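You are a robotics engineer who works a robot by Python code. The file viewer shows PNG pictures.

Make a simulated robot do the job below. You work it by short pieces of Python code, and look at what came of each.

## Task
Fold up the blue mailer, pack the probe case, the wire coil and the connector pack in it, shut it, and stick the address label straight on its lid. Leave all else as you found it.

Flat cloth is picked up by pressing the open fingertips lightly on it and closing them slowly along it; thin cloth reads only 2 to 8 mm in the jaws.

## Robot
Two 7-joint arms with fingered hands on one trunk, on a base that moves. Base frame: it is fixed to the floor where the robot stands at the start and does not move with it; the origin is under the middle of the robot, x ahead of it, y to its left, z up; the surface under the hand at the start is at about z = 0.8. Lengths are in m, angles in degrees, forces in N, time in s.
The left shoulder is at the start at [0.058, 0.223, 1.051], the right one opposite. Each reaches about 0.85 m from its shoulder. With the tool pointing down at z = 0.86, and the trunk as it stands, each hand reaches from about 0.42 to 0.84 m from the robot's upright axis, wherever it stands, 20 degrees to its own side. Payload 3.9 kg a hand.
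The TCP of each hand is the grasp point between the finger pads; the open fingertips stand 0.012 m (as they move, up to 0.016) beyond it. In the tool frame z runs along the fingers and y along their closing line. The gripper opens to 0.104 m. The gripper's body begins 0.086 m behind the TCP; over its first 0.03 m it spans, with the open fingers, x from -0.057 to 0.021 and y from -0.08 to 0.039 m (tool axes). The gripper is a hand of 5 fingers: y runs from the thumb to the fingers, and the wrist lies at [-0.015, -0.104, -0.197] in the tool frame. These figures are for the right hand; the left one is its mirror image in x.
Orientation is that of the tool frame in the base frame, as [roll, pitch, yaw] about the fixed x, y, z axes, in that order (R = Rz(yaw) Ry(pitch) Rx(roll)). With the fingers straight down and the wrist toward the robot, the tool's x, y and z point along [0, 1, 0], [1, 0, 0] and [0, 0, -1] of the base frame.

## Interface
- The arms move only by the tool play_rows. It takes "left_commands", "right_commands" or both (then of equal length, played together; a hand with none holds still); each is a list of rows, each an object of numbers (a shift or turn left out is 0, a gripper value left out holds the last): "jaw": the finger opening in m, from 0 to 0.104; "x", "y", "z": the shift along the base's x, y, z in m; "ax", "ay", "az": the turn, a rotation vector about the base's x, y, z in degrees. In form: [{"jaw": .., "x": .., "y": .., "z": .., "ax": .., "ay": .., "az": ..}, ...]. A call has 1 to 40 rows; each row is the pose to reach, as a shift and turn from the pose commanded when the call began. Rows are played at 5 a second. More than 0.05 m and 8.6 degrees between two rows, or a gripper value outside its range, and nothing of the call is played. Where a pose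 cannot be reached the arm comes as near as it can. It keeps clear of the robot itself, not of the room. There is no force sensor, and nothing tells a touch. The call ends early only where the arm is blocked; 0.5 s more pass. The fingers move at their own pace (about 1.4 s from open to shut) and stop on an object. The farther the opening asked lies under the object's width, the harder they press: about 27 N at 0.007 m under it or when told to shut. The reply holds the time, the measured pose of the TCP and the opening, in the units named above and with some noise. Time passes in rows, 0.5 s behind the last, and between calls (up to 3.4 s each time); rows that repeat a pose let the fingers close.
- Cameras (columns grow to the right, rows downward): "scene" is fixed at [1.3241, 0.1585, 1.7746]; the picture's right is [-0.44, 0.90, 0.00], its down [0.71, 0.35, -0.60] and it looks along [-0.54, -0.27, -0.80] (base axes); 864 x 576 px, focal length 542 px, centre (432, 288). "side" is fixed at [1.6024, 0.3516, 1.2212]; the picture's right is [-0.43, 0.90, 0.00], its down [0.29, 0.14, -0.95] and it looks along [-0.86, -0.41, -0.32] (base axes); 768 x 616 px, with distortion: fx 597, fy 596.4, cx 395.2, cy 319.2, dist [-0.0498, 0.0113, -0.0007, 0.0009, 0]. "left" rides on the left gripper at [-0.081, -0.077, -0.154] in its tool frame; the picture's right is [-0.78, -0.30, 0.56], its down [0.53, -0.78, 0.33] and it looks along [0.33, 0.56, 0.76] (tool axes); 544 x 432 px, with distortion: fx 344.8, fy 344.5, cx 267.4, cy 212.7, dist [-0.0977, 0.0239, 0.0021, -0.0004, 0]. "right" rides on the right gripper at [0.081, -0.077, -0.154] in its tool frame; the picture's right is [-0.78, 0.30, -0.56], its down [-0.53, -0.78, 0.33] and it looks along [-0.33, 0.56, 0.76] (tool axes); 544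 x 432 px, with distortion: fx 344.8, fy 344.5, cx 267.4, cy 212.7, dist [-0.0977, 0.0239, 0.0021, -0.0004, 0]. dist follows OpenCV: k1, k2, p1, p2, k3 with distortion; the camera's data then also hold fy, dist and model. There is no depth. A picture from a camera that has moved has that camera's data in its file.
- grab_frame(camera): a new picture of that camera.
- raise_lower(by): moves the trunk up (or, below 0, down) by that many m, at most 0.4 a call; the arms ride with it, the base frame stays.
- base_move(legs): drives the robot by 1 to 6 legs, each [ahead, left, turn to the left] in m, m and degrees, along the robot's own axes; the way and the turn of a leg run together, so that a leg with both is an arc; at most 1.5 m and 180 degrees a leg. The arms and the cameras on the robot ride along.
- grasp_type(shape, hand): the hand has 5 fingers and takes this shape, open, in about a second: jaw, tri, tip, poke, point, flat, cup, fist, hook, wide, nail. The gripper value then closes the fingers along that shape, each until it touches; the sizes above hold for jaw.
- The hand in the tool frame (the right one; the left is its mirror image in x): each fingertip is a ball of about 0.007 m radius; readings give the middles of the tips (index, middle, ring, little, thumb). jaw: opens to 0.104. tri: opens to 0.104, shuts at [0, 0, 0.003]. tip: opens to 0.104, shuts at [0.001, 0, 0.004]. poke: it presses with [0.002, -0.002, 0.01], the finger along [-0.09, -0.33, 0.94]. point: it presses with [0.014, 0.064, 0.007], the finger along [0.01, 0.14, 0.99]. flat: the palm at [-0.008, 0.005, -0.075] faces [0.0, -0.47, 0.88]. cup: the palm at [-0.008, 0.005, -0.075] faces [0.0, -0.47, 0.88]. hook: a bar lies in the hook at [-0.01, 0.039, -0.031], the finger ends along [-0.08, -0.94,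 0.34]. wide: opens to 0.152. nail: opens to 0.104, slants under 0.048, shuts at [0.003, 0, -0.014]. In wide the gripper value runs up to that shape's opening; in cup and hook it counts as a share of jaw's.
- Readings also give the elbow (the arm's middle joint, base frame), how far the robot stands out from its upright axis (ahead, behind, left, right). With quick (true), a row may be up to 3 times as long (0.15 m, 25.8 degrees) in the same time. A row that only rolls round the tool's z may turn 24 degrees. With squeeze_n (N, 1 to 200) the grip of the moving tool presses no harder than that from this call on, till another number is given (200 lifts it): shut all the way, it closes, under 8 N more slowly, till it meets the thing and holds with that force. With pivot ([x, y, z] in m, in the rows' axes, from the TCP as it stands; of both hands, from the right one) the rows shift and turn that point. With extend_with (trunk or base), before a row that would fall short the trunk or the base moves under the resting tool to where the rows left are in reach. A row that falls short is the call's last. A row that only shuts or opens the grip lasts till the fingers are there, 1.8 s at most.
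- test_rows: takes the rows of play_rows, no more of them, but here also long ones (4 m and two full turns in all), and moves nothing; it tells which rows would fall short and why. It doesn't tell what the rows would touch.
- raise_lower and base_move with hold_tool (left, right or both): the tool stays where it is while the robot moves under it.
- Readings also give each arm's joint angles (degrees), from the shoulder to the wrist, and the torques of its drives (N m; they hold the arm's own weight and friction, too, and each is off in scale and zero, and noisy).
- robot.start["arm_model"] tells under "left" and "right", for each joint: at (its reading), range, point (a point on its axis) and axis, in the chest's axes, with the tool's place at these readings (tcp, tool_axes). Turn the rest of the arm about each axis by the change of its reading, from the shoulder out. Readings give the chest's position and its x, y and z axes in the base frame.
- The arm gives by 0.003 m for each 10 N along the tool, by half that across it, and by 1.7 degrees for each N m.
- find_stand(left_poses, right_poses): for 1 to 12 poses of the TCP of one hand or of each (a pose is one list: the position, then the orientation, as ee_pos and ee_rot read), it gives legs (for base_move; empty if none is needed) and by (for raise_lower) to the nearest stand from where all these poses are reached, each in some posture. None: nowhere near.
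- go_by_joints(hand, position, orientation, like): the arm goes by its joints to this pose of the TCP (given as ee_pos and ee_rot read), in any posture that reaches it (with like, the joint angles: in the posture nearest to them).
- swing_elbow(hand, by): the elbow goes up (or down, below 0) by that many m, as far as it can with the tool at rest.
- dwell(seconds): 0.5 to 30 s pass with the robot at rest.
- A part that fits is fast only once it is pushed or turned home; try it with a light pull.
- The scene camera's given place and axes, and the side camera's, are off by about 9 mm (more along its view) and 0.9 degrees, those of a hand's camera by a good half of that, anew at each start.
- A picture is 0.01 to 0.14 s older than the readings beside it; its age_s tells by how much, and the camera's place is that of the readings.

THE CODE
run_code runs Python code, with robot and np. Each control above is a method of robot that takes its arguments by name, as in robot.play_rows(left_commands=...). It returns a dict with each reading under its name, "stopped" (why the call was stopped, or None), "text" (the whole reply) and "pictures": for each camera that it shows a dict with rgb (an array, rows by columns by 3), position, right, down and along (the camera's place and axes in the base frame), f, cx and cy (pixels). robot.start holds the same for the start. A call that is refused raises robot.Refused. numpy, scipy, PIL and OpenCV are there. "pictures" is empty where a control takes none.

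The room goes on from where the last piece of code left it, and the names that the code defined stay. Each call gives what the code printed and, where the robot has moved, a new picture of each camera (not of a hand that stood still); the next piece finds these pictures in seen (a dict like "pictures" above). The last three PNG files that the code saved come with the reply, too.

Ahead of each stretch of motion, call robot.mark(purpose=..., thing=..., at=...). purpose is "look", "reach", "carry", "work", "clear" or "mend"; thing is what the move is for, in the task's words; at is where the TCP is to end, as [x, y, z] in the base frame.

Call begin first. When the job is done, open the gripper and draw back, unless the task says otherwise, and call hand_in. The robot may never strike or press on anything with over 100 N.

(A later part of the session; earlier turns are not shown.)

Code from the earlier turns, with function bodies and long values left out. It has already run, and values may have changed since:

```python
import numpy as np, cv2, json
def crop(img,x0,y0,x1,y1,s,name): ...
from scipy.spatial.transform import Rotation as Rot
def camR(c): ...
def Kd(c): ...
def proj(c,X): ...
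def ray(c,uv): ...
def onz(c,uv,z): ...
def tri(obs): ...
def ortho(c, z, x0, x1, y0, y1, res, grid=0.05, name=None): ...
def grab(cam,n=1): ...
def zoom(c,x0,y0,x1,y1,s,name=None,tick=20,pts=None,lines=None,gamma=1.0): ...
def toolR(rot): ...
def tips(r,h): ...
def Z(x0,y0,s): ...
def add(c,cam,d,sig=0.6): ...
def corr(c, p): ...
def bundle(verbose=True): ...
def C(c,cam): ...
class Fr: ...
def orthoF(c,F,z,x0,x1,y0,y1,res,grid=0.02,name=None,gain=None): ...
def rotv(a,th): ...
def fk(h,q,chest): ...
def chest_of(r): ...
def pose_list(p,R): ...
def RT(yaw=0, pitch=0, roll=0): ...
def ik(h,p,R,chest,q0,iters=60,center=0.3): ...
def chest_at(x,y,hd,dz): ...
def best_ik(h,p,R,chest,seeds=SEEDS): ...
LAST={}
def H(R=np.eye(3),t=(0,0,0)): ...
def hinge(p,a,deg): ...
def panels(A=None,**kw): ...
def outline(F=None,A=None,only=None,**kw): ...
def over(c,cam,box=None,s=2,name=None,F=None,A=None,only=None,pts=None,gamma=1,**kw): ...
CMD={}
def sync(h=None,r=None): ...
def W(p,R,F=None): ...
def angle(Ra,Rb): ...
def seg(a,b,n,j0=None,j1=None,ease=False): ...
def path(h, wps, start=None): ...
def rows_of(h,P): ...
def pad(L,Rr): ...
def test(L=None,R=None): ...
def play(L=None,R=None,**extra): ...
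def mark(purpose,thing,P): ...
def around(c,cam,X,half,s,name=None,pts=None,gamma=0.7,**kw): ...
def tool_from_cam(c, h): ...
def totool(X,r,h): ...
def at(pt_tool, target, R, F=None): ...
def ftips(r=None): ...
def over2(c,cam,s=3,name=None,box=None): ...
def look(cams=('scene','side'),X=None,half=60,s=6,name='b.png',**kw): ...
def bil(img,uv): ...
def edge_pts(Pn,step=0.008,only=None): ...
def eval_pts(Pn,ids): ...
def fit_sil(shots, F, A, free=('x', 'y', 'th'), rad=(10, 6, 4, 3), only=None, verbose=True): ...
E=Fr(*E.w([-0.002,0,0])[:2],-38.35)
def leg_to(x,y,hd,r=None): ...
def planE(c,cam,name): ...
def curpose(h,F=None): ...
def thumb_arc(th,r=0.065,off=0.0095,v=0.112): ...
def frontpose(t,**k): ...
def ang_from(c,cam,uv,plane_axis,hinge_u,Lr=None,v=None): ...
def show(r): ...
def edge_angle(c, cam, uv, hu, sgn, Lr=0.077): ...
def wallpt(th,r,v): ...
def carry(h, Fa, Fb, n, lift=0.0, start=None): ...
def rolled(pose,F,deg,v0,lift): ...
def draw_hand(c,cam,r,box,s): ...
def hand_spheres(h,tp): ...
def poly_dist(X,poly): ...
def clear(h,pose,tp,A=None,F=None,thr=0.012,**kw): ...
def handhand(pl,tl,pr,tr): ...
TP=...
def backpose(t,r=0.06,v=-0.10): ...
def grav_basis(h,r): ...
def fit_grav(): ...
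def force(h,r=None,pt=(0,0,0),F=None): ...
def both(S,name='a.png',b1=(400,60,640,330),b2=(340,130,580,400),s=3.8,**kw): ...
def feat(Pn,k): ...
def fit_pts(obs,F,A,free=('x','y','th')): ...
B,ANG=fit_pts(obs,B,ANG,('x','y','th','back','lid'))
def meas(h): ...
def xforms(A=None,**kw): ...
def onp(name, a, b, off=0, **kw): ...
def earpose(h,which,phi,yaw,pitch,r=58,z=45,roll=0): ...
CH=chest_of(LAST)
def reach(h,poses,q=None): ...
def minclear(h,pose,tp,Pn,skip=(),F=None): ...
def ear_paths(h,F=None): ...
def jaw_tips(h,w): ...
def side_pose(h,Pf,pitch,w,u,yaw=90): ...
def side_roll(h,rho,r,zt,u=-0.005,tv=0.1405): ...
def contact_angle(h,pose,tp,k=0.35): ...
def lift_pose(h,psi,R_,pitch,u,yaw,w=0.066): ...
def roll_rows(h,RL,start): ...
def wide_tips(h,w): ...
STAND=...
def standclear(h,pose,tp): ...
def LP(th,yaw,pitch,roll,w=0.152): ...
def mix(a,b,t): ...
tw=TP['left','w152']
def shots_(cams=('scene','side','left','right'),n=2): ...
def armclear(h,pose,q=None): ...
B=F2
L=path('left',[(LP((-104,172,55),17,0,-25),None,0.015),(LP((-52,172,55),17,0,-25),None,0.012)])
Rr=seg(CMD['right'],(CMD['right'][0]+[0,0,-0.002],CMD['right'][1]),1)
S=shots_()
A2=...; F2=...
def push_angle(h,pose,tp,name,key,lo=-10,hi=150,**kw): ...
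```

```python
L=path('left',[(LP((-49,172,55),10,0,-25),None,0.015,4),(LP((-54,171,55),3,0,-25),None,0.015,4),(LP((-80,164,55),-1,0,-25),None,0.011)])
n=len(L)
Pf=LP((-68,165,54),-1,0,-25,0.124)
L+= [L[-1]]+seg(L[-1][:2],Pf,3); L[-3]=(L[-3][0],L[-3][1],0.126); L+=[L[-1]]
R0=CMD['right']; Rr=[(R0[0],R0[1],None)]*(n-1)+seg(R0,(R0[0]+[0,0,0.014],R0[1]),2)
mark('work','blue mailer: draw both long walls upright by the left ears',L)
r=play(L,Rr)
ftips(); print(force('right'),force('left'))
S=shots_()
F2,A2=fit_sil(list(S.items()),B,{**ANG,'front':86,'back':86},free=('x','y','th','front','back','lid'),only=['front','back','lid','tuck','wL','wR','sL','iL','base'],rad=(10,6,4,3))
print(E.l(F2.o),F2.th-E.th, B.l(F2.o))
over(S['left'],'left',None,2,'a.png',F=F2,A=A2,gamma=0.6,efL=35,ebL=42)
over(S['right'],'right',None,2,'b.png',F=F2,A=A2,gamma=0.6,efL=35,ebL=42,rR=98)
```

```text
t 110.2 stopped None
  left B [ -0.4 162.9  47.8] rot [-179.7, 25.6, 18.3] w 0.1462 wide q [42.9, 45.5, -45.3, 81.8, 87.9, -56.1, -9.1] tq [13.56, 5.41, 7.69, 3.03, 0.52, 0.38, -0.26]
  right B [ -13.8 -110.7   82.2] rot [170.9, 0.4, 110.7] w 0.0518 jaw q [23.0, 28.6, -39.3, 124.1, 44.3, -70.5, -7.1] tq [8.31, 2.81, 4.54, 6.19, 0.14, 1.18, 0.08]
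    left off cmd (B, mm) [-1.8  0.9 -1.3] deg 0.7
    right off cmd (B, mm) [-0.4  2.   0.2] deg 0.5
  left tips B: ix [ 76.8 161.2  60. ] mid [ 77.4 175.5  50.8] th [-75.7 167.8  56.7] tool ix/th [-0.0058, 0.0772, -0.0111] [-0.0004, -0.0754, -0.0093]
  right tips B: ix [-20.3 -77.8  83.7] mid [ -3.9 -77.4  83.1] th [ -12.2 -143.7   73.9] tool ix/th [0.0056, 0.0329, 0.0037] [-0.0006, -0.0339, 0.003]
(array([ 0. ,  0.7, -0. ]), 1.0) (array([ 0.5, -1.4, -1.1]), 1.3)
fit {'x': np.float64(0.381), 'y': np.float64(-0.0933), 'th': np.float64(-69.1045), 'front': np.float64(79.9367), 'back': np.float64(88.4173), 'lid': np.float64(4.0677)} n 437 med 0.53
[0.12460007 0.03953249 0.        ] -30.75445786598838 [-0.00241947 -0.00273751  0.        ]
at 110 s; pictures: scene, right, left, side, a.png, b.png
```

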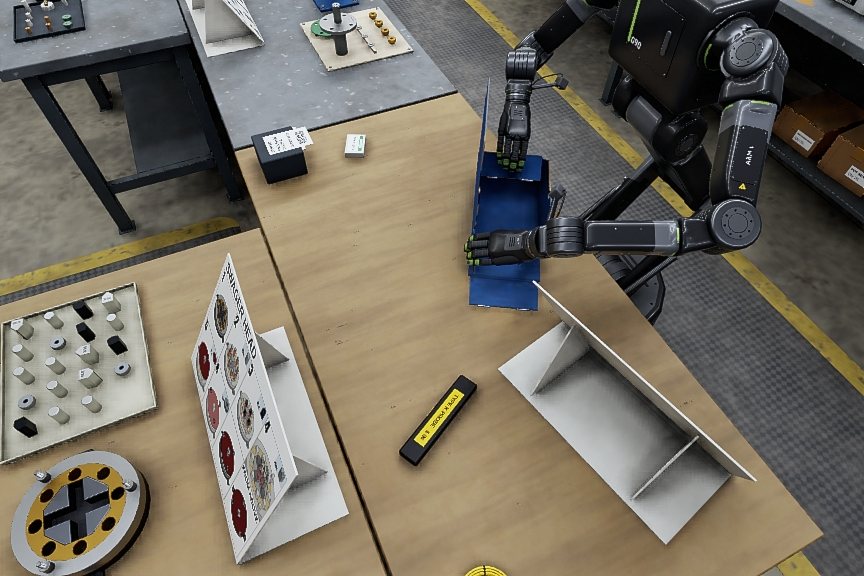

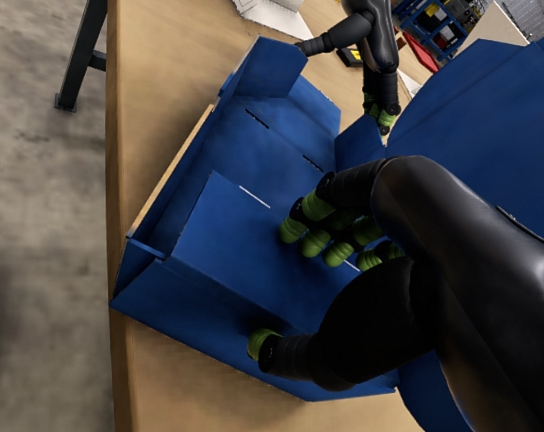

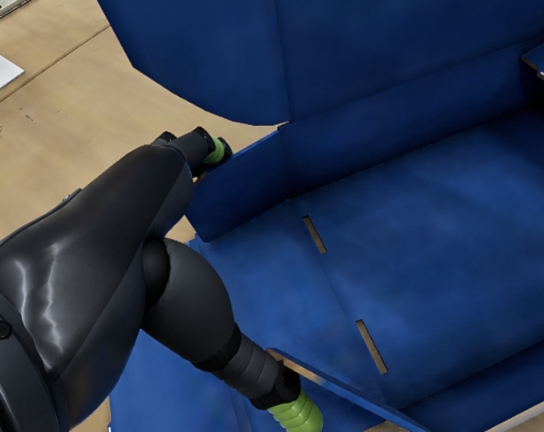

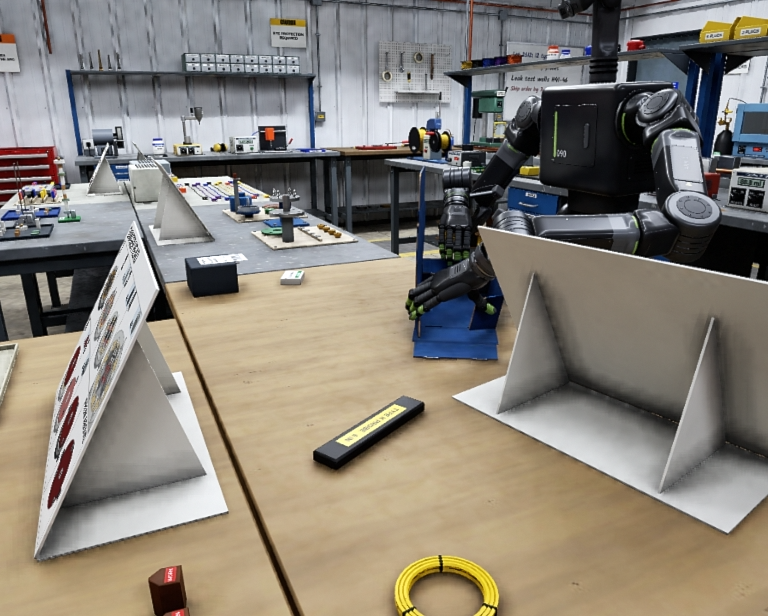

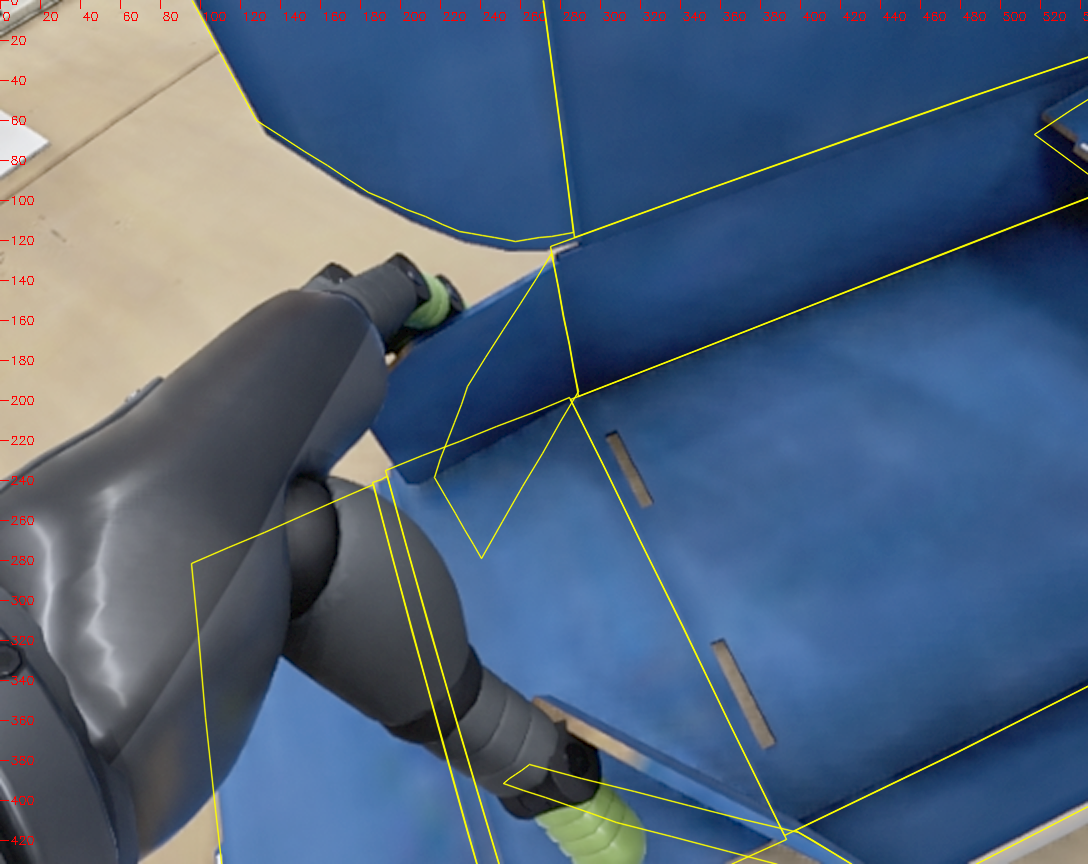

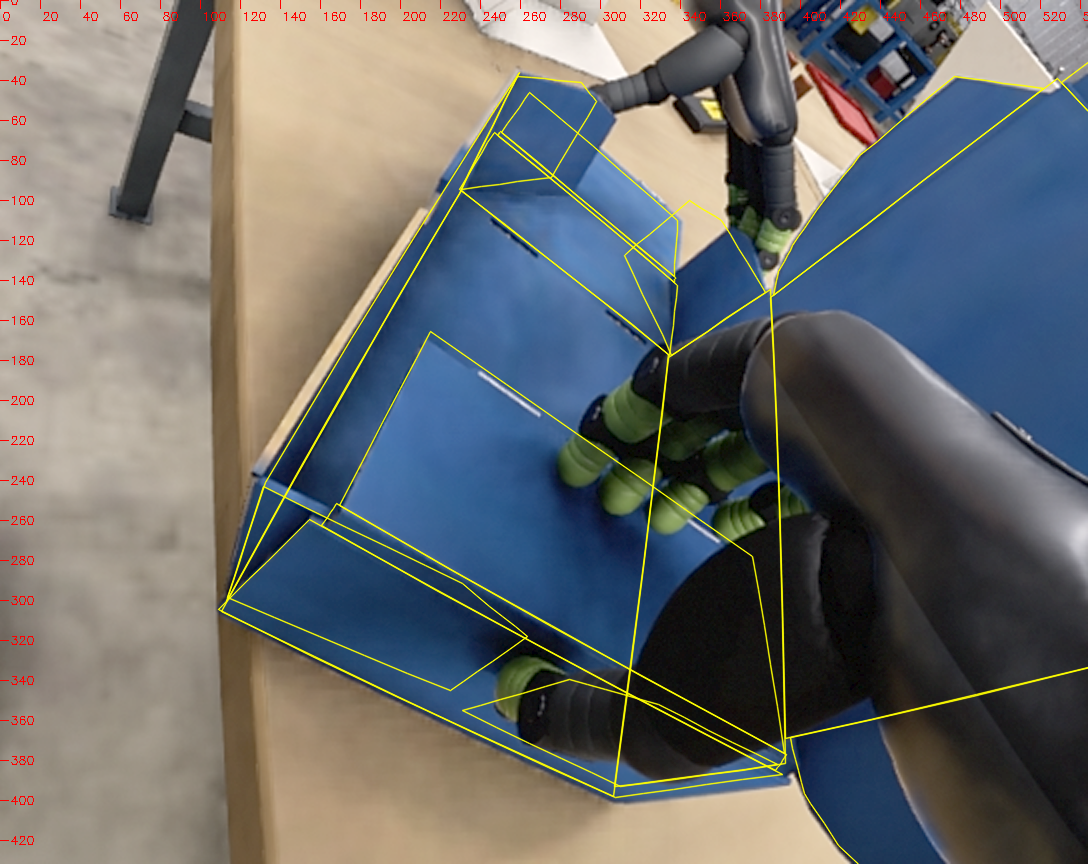

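```python
print(LAST['left_fingertips'])
B=F2; ANG.update(front=79,back=89,lid=2,rR=99,efL=42,ebL=12)
p=CMD['left']; q=(p[0]+B.R@np.array([0.002,0.001,0.001]),p[1])
L=[(q[0],q[1],0.112)]*3
mark('work','blue mailer: draw the front wall upright by its left ear',L)
r=play(L,None,squeeze_n=12)
ftips(); print(LAST['left_fingertips']); print(force('right'),force('left'))
def refit(free=('x','y','th','front','back','lid'),only=('front','back','lid','tuck','wL','wR','sL','iL','base'),rad=(10,6,4,3),cams=('scene','side','left','right'),**kw):
    global S
    S=shots_(cams)
    F2,A2=fit_sil(list(S.items()),B,{**ANG,**kw},free=free,only=list(only),rad=rad)
    print('E',np.round(E.l(F2.o)[:2],4),round(F2.th-E.th,1),'shift in B',np.round(B.l(F2.o)[:2]*1000,1),round(F2.th-B.th,1))
    return F2,A2
F2,A2=refit(front=85)
over(S['left'],'left',None,2,'a.png',F=F2,A=A2,gamma=0.6)
over(S['right'],'right',None,2,'b.png',F=F2,A=A2,gamma=0.6)
```

```text
[[-0.0058, 0.0772, -0.0111], [0.0111, 0.0776, -0.009], [0.0264, 0.0752, -0.0105], [0.0445, 0.0703, -0.029], [-0.0004, -0.0754, -0.0093]]
t 110.9 stopped None
  left B [  9.9 166.2  49.1] rot [-179.7, 25.6, 18.3] w 0.1464 wide q [43.4, 45.1, -45.3, 81.1, 87.9, -56.4, -9.3] tq [13.53, 6.41, 8.05, 3.29, 0.49, 0.58, -0.21]
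  right B [ -14.3 -107.7   82.3] rot [170.7, 0.5, 110.7] w 0.0525 jaw q [23.0, 28.6, -39.2, 124.1, 44.3, -70.5, -7.1] tq [7.96, 1.96, 4.16, 5.94, 0.07, 1.2, 0.08]
    left off cmd (B, mm) [-1.   0.7 -1. ] deg 0.7
  left tips B: ix [ 86.9 162.   62.1] mid [ 88.1 176.4  52.1] th [-65.2 173.5  58. ] tool ix/th [-0.0063, 0.0771, -0.0118] [-0.0004, -0.0754, -0.0093]
  right tips B: ix [-19.8 -74.6  83.9] mid [ -3.6 -74.4  83.8] th [ -13.7 -140.6   73.9] tool ix/th [0.0056, 0.0329, 0.0037] [-0.0006, -0.0339, 0.003]
[[-0.0063, 0.0771, -0.0118], [0.0111, 0.0776, -0.009], [0.0264, 0.0752, -0.0105], [0.0445, 0.0703, -0.029], [-0.0004, -0.0754, -0.0093]]
(array([ 0.1,  2.1, -1.6]), 1.3) (array([ 0.6, -0.7, -0.4]), 1.3)
fit {'x': np.float64(0.3808), 'y': np.float64(-0.0934), 'th': np.float64(-69.0903), 'front': np.float64(79.4643), 'back': np.float64(88.4388), 'lid': np.float64(4.0183)} n 430 med 0.51
E [0.1245 0.0393] -30.7 shift in B [ 0.  -0.2] 0.0
at 111 s; pictures: scene, side, a.png, b.png
```

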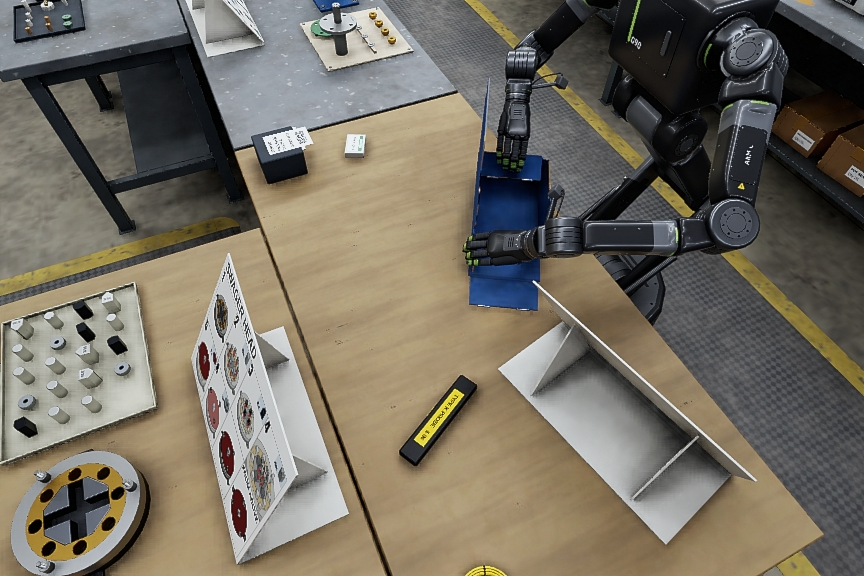

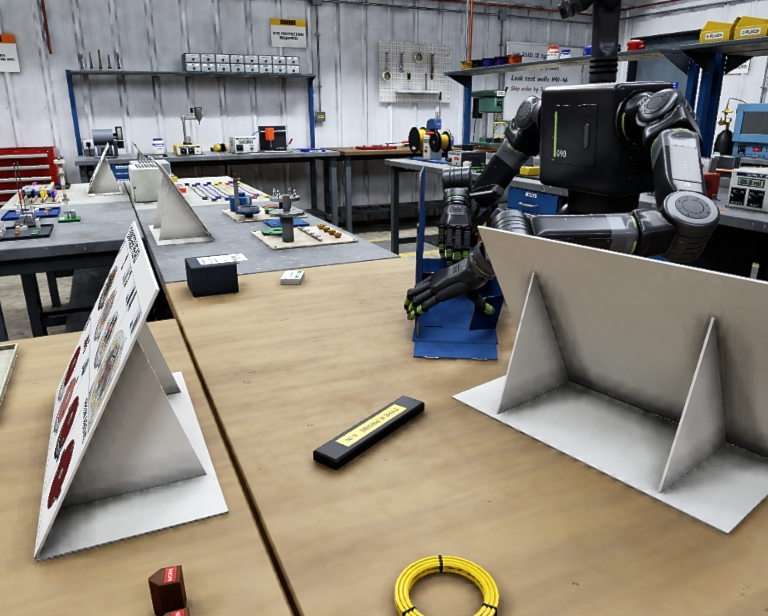

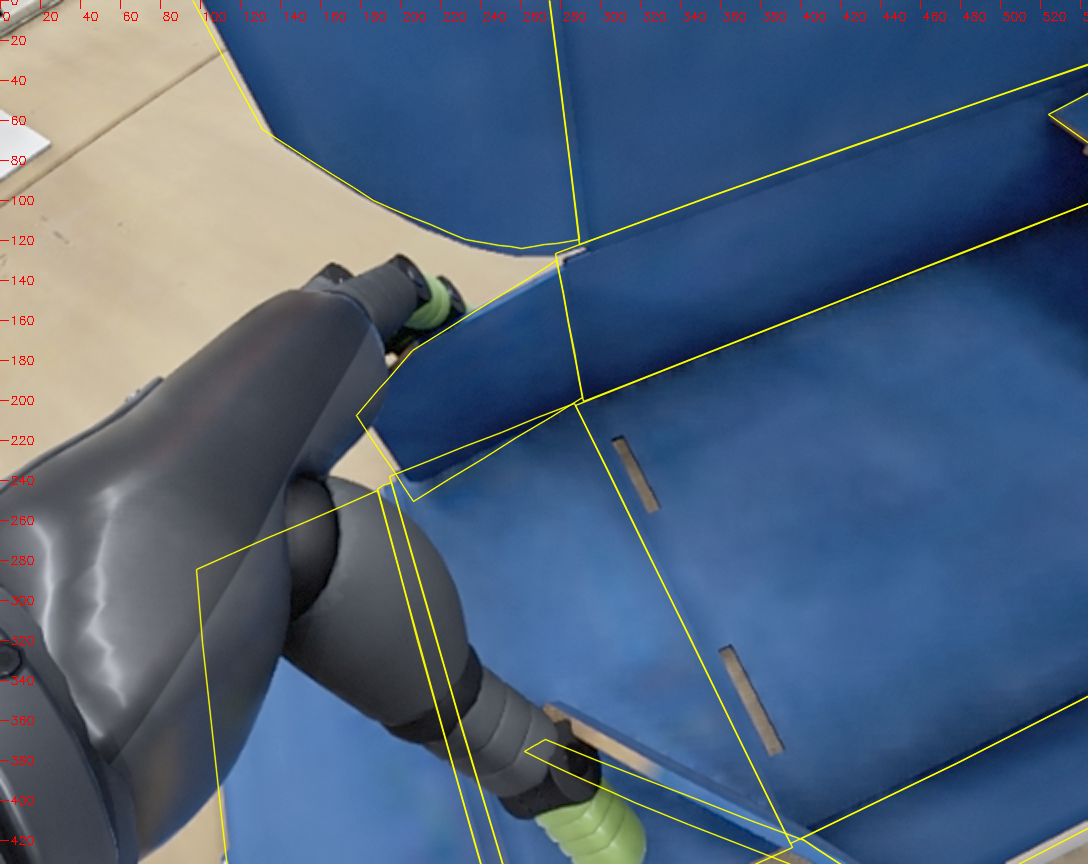

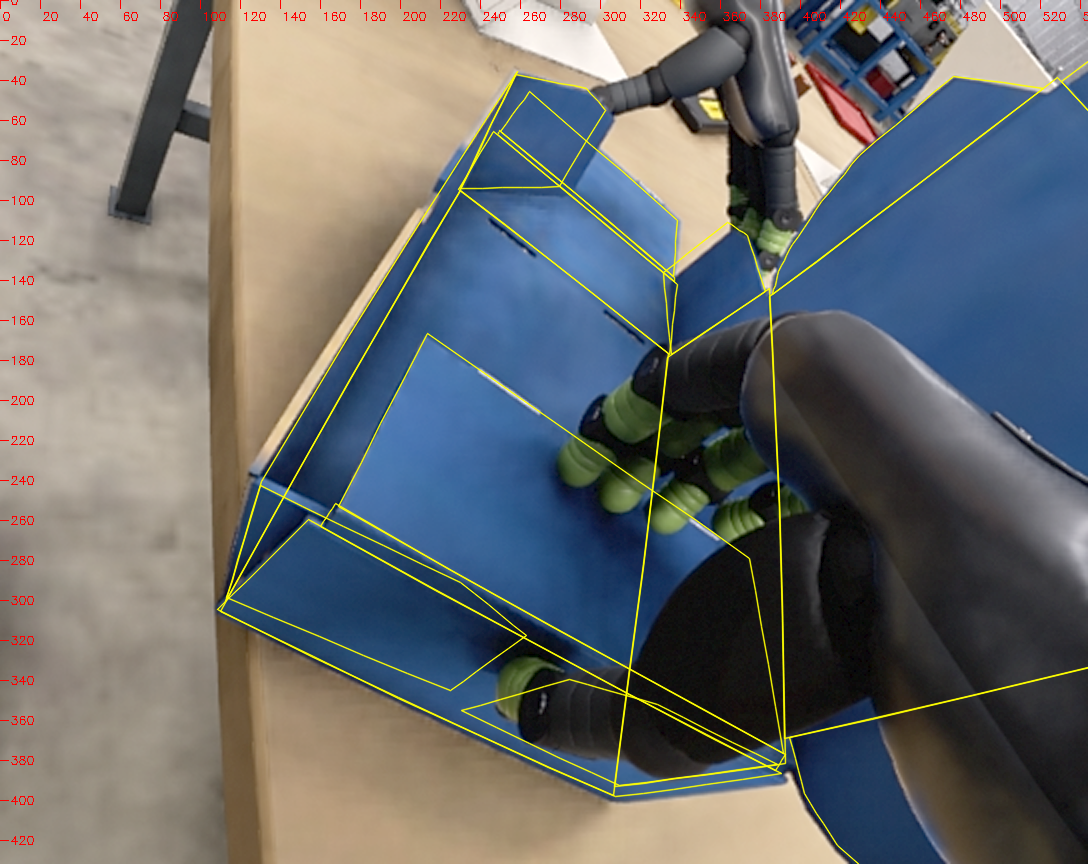

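```python
B=F2; tw=np.array(LAST['left_fingertips'])
thc=B.l(CMD['left'][0]+CMD['left'][1]@tw[4])*1000; Rl=B.R.T@CMD['left'][1]
print(thc, np.round(Rot.from_matrix(Rl@RT(0,0,-25).T).as_rotvec(degrees=True),1))
def LT(th,yaw,pitch=0,roll=-25): return at(tw[4],np.array(th)/1000,RT(yaw,pitch,roll))
a=LT(thc+[1,-2,6],-2.8,-1.5); b=LT(thc+[5,6,3],-7.5,-1)
for P in(a,b): print(np.round(B.l(P[0]+tw@P[1].T)*1000)[[0,1,4]].tolist(),clear('left',P,tw,efL=90,ebL=90))
L=path('left',[(a,None,0.005),(b,None,0.003,2)])
mark('work','blue mailer: draw the front wall upright by its left ear',L)
r=play(L,None)
ftips(); print(force('right'),force('left'))
F2,A2=refit(front=83)
over(S['left'],'left',None,2,'a.png',F=F2,A=A2,gamma=0.6)
over(S['right'],'right',None,2,'b.png',F=F2,A=A2,gamma=0.6)
```

```text
[-64.24214221 172.99817285  58.6685515 ] [ 0.  -0.  -2.8]
[[89.0, 158.0, 66.0], [90.0, 172.0, 56.0], [-63.0, 171.0, 65.0]] wL:ix:5
[[91.0, 154.0, 64.0], [94.0, 168.0, 54.0], [-59.0, 179.0, 62.0]] wL:ix:3
t 112.5 stopped None
  left B [ 12.  165.   50.5] rot [-178.4, 25.7, 13.8] w 0.145 wide q [46.0, 42.6, -45.7, 76.4, 90.3, -61.3, -15.5] tq [13.87, 6.02, 7.55, 3.13, 0.47, 0.44, -0.21]
  right B [ -14.5 -109.    82.6] rot [170.7, 0.5, 110.7] w 0.0513 jaw q [22.9, 28.7, -39.3, 124.2, 44.2, -70.4, -7.1] tq [7.39, 1.5, 3.91, 6.06, 0.19, 1.04, 0.08]
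    left off cmd (B, mm) [-2.8 -0.1 -1.4] deg 0.9
  left tips B: ix [ 89.6 153.1  60.5] mid [ 90.8 168.2  51.8] th [-62.3 178.3  59.9] tool ix/th [-0.0063, 0.0782, -0.0102] [-0.0005, -0.0756, -0.0081]
  right tips B: ix [-20.  -75.9  84.2] mid [ -3.5 -75.8  84.2] th [ -15.4 -142.2   72.9] tool ix/th [0.0056, 0.0329, 0.0037] [0.0008, -0.0344, 0.0042]
(array([-0.6,  1.6, -1.9]), 1.7) (array([ 0.5, -0.6, -1.1]), 1.5)
fit {'x': np.float64(0.3795), 'y': np.float64(-0.0943), 'th': np.float64(-69.1802), 'front': np.float64(77.9501), 'back': np.float64(88.5552), 'lid': np.float64(4.0962)} n 405 med 0.53
E [0.1241 0.0378] -30.8 shift in B [ 0.4 -1.5] -0.1
at 113 s; pictures: scene, left, side, a.png, b.png
```

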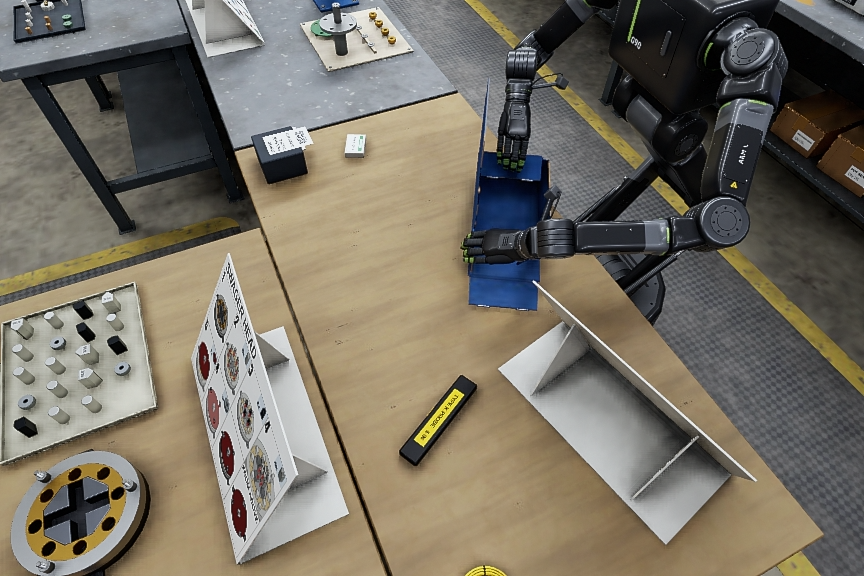

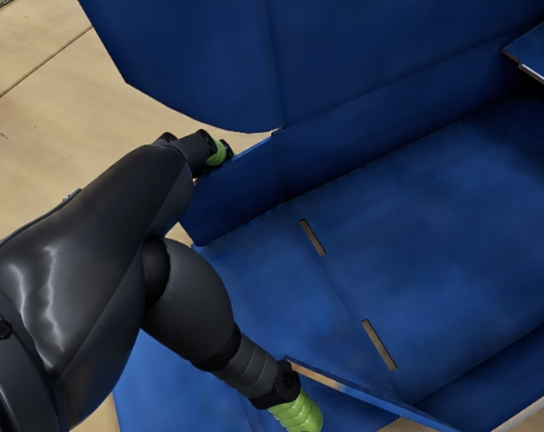

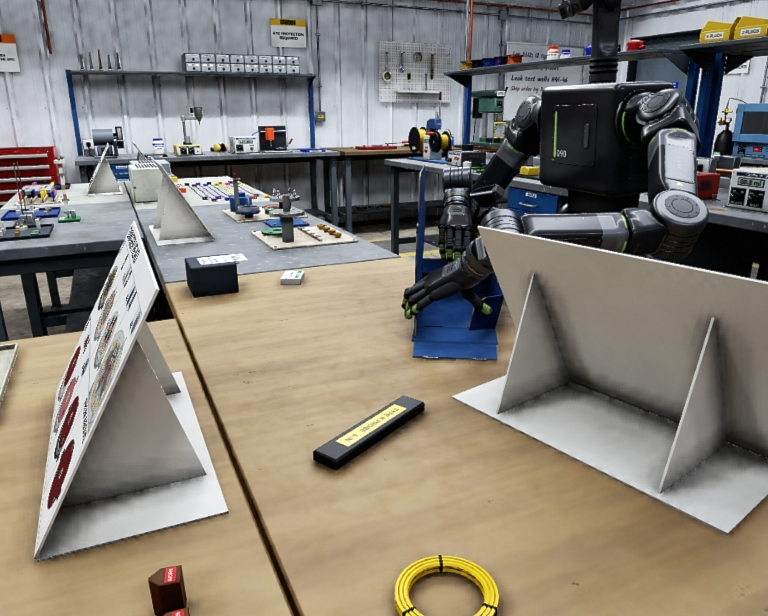

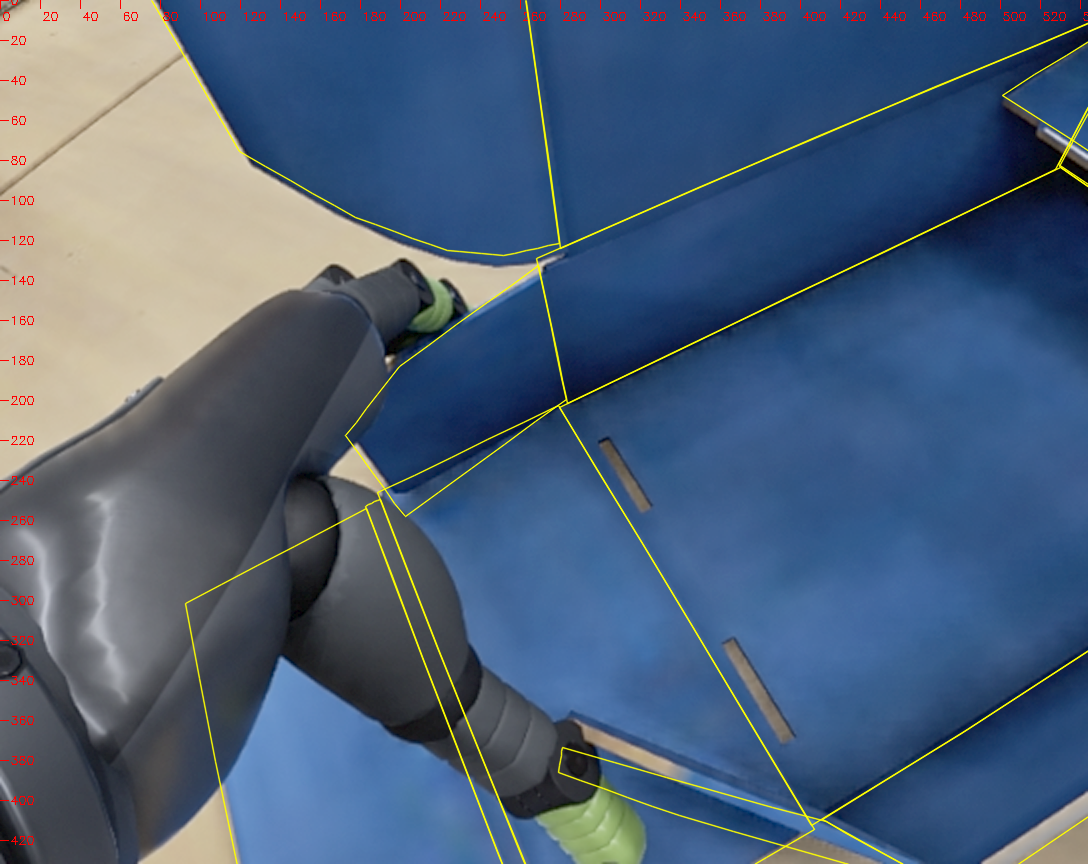

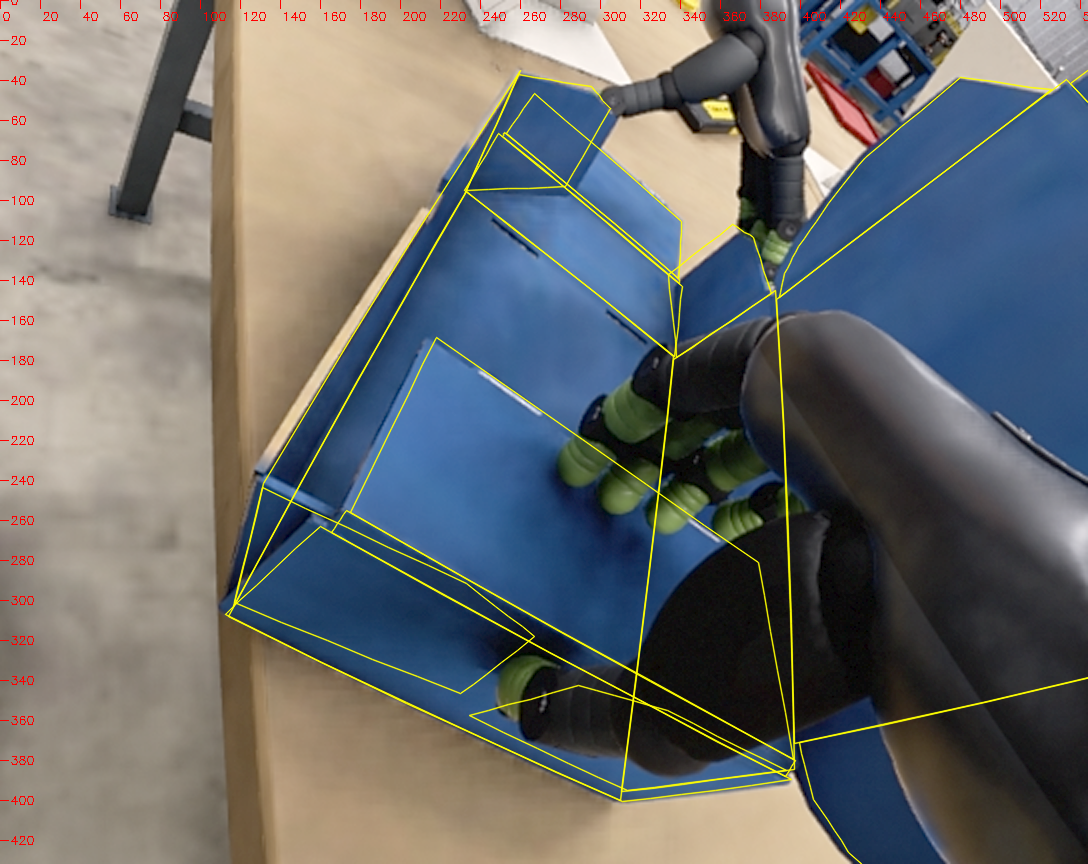

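```python
B=F2
p=CMD['left']; q=(p[0]+B.R@np.array([0.010,0.0,0.0]),p[1])
L=seg(p,q,2); L[0]=(L[0][0],L[0][1],0.152)
mark('clear','blue mailer: back left ear',L)
r=play(L,None)
ftips(); print(force('right'),force('left'))
F2,A2=refit(front=80)
over(S['left'],'left',None,2,'a.png',F=F2,A=A2,gamma=0.6,ebL=0,efL=52)
```

```text
t 114.3 stopped None
  left B [ 22.8 168.   50.9] rot [-178.7, 25.6, 13.1] w 0.1508 wide q [47.3, 41.0, -45.8, 74.1, 90.2, -62.0, -16.6] tq [14.6, 4.71, 7.91, 3.3, 0.65, 0.5, -0.19]
  right B [ -15.  -107.3   82.6] rot [170.7, 0.3, 110.9] w 0.0527 jaw q [22.9, 28.7, -39.3, 124.2, 44.2, -70.4, -7.1] tq [7.82, 2.73, 4.18, 5.55, 0.15, 1.12, 0.04]
    left off cmd (B, mm) [-1.3  1.4 -1. ] deg 0.8
  left tips B: ix [103.2 156.6  63.9] mid [104.9 171.6  55.6] th [-55.7 185.2  64.9] tool ix/th [-0.0061, 0.0809, -0.0133] [-0.0002, -0.0804, -0.0136]
  right tips B: ix [-20.6 -74.3  84.2] mid [ -4.1 -74.1  84.1] th [ -15.3 -140.5   73.8] tool ix/th [0.0056, 0.0329, 0.0037] [0.0004, -0.0341, 0.0033]
(array([ 0.1,  1.8, -2. ]), 0.8) (array([ 1. , -1.2, -0.6]), 1.6)
fit {'x': np.float64(0.3811), 'y': np.float64(-0.0949), 'th': np.float64(-70.5735), 'front': np.float64(79.2938), 'back': np.float64(89.6451), 'lid': np.float64(1.315)} n 340 med 0.45
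E [0.1257 0.0384] -32.2 shift in B [1.1 1.3] -1.4
at 114 s; pictures: scene, left, side, a.png
```

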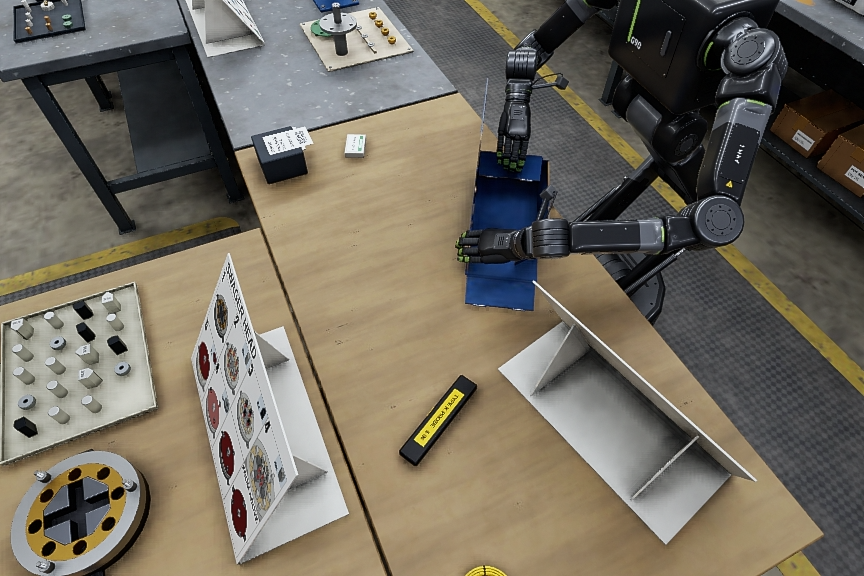

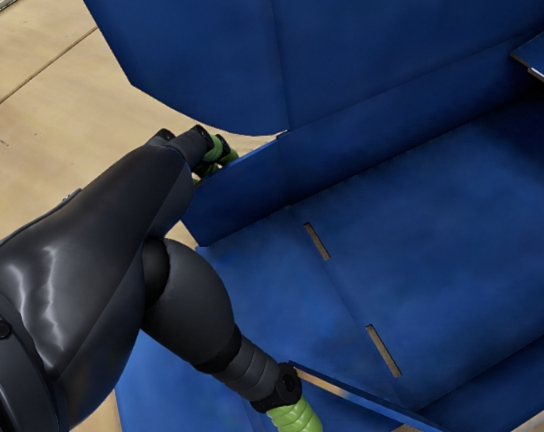

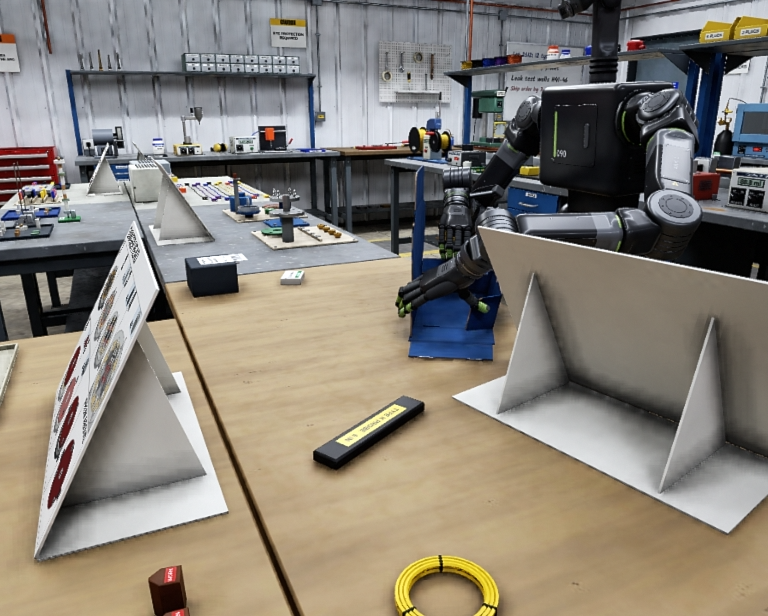

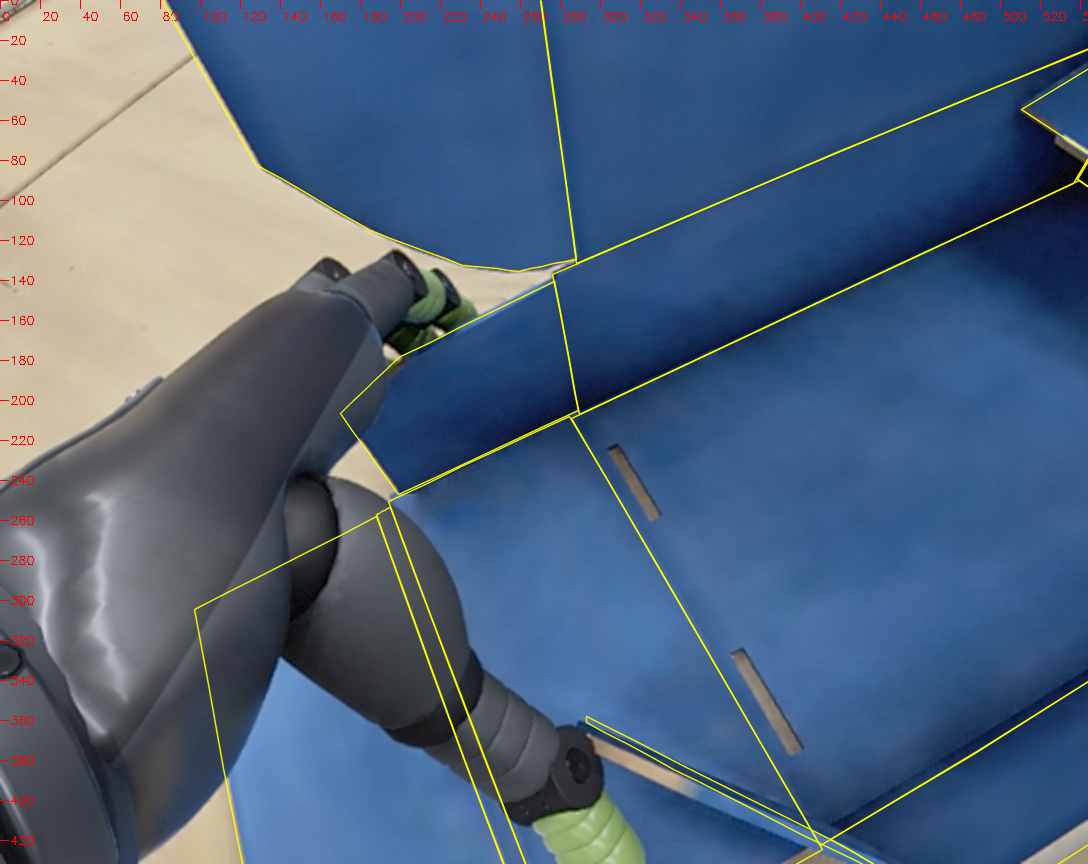

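```python
B=F2; ANG.update(front=79,back=89.5,lid=1,efL=52,ebL=0)
tw=TP['left','w152']; to=TP['left','open']
def LH(u,v,z,pitch,yaw=0,roll=0): return at(to[1],np.array([u,v,z])/1000,RT(yaw,pitch,roll))
for pitch in(-4,-10,-15):
    for u in(-15,-10,-5,0,5):
        P=LH(u,45,10,pitch); print(pitch,u,np.round(B.l(P[0]+P[1]@to[4])*1000),clear('left',P,to,thr=0.02),reach('left',[P])[0])
print(np.round(B.l(CMD['left'][0]+tw@CMD['left'][1].T)*1000))
```

```text
-4 -15 [-132.   35.   21.] base:midT:-0 front:th:4 table:midT:3 [(0, 23)]
-4 -10 [-127.   35.   21.] base:midT:-0 front:th:0 table:midT:3 [(0, 24)]
-4 -5 [-122.   35.   21.] base:midT:-0 front:th:-5 table:midT:3 [(0, 25)]
-4 0 [-117.   35.   21.] base:midT:-0 front:th:-8 table:midT:3 [(0, 26)]
-4 5 [-112.   35.   21.] base:midT:-0 front:th:-10 table:midT:3 [(0, 27)]
-10 -15 [-130.   35.   33.] base:midT:-0 front:th:4 table:midT:3 [(0, 26)]
-10 -10 [-125.   35.   33.] base:midT:-0 front:th:-1 table:midT:3 [(0, 27)]
-10 -5 [-120.   35.   33.] base:midT:-0 front:th:-4 table:midT:3 [(0, 28)]
-10 0 [-115.   35.   33.] base:midT:-0 front:th:-7 table:midT:3 [(0, 29)]
-10 5 [-110.   35.   33.] base:midT:-0 front:th:-11 table:midT:3 [(0, 30)]
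-15 -15 [-128.   35.   43.] base:midT:-0 front:th:3 table:midT:3 [(0, 29)]
-15 -10 [-123.   35.   43.] base:midT:-0 front:th:-1 table:midT:3 [(0, 30)]
-15 -5 [-118.   35.   43.] base:midT:-0 front:th:-4 table:midT:3 [(0, 31)]
-15 0 [-113.   35.   43.] base:midT:-0 front:th:-8 table:midT:3 [(0, 32)]
-15 5 [-108.   35.   43.] base:midT:-0 front:th:-9 table:midT:3 [(0, 33)]
[[101. 158.  67.]
 [104. 172.  57.]
 [106. 188.  54.]
 [101. 213.  65.]
 [-63. 182.  67.]]
at 114 s; pictures: none, as the robot has not moved
```

```python
def LT2(th,yaw,pitch,roll): return at(tw[4],np.array(th)/1000,RT(yaw,pitch,roll))
P1=LT2((-64,204,90),7,0,-25); P2=LT2((-110,172,94),6,-3,-19); P3=LH(-12,105,58,-8,2,-8); P4=LH(-18,52,24,-10); P5=LH(-16,45,6,-10)
La=path('left',[(P1,None,0.016),(P2,None,0.024)]); Lb=path('left',[(P3,None,0.028),(P4,None,0.022),(P5,None,0.007)],start=P2)
La[-1]=(La[-1][0],La[-1][1],0.104); L=La+Lb
for i,p in enumerate(L):
    w=max(0.104,0.152-max(0,i-len(La)+1)*0.0148); t_=wide_tips('left',w); print(i,np.round(B.l(p[0])*1000),p[2],clear('left',p,t_),standclear('left',p,t_))
test(L)
```

```text
0 [ 19. 176.  58.] None ebL:ix:9 wL:ix:10 stand:wrist:68
1 [ 19. 187.  64.] None  stand:wrist:67
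2 [ 20. 197.  70.] None  stand:wrist:67
3 [ 20. 208.  76.] None  stand:wrist:67
4 [  4. 196.  76.] None  stand:wrist:86
5 [-11. 185.  76.] None  stand:wrist:105
6 [-27. 174.  76.] 0.104  stand:ring_:120
7 [-37. 154.  75.] None  stand:palm:142
8 [-48. 134.  74.] None  stand:palm:163
9 [-59. 114.  73.] None  stand:palm:183
10 [-69.  94.  72.] None  stand:palm:204
11 [-71.  76.  61.] None  stand:palm:222
12 [-73.  59.  50.] None  stand:palm:240
13 [-75.  41.  39.] None  stand:lit:253
14 [-74.  39.  33.] None base:midT:7 front:th:10 table:midT:10 stand:lit:254
15 [-74.  37.  27.] None base:midT:1 front:th:6 table:midT:4 stand:palm:254
16 [-73.  34.  21.] None base:midT:-5 front:th:2 table:midT:-2 stand:palm:254
test 17 rows: every row is in reach
left fingertips at the last pose, as now bent (base frame): [[0.411, -0.092, 0.819], [0.428, -0.087, 0.818], [0.442, -0.079, 0.818], [0.458, -0.073, 0.839], [0.364, 0.059, 0.847]]
at 114 s; pictures: scene, side
```

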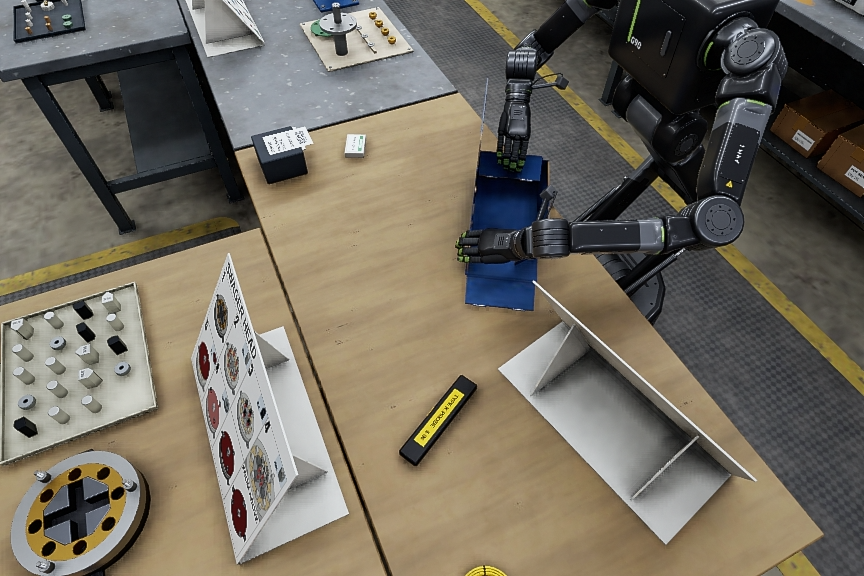

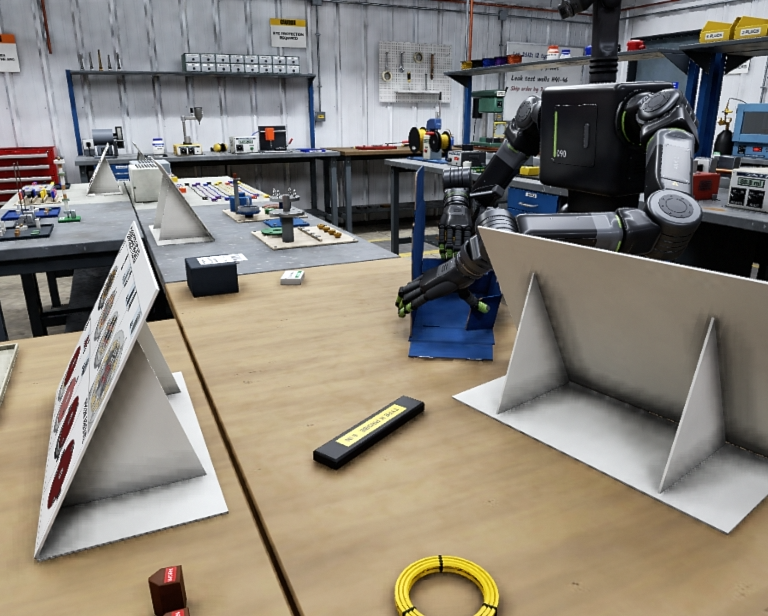

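```python
mark('reach','blue mailer: base and front wall',L)
r=play(L,None)
ftips(); print(force('right'),force('left'))
F2,A2=refit()
over(S['left'],'left',None,2,'a.png',F=F2,A=A2,gamma=0.6,ebL=0,efL=15)
over(S['right'],'right',None,2,'b.png',F=F2,A=A2,gamma=0.6,ebL=0,efL=15)
```

```text
t 118.3 stopped None
  left B [-70.4  38.   23.2] rot [-170.9, 0.1, 19.8] w 0.1015 wide q [41.7, 45.4, -63.8, 118.4, 37.8, -70.7, 36.4] tq [7.15, 4.16, 3.88, -0.21, 0.09, -0.49, -0.18]
  right B [ -13.8 -109.2   82.6] rot [170.7, 0.3, 110.8] w 0.0521 jaw q [23.0, 28.6, -39.3, 124.0, 44.2, -70.4, -7.2] tq [7.9, 1.46, 3.78, 5.63, 0.28, 1.1, 0.03]
    left off cmd (B, mm) [2.6 3.8 2.7] deg 1.0
  left tips B: ix [-17.9  32.2  11.3] mid [-14.8  49.6  10. ] th [-128.4   37.6   31. ] tool ix/th [-0.0061, 0.0537, 0.0035] [-0.0001, -0.0585, 0.0015]
  right tips B: ix [-20.2 -76.2  84.2] mid [ -3.7 -75.7  84.1] th [ -13.4 -142.3   73.8] tool ix/th [0.0056, 0.0329, 0.0037] [0.0004, -0.0341, 0.0033]
(array([-0.7,  2.4, -2.6]), 1.2) (array([  0.3,  -0.2, -12.9]), 2.1)
fit {'x': np.float64(0.3828), 'y': np.float64(-0.0969), 'th': np.float64(-69.9891), 'front': np.float64(79.4684), 'back': np.float64(90.6082), 'lid': np.float64(-0.3231)} n 372 med 0.44
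E [0.1283 0.0378] -31.6 shift in B [2.5 0.9] 0.6
at 118 s; pictures: scene, left, side, a.png, b.png
```

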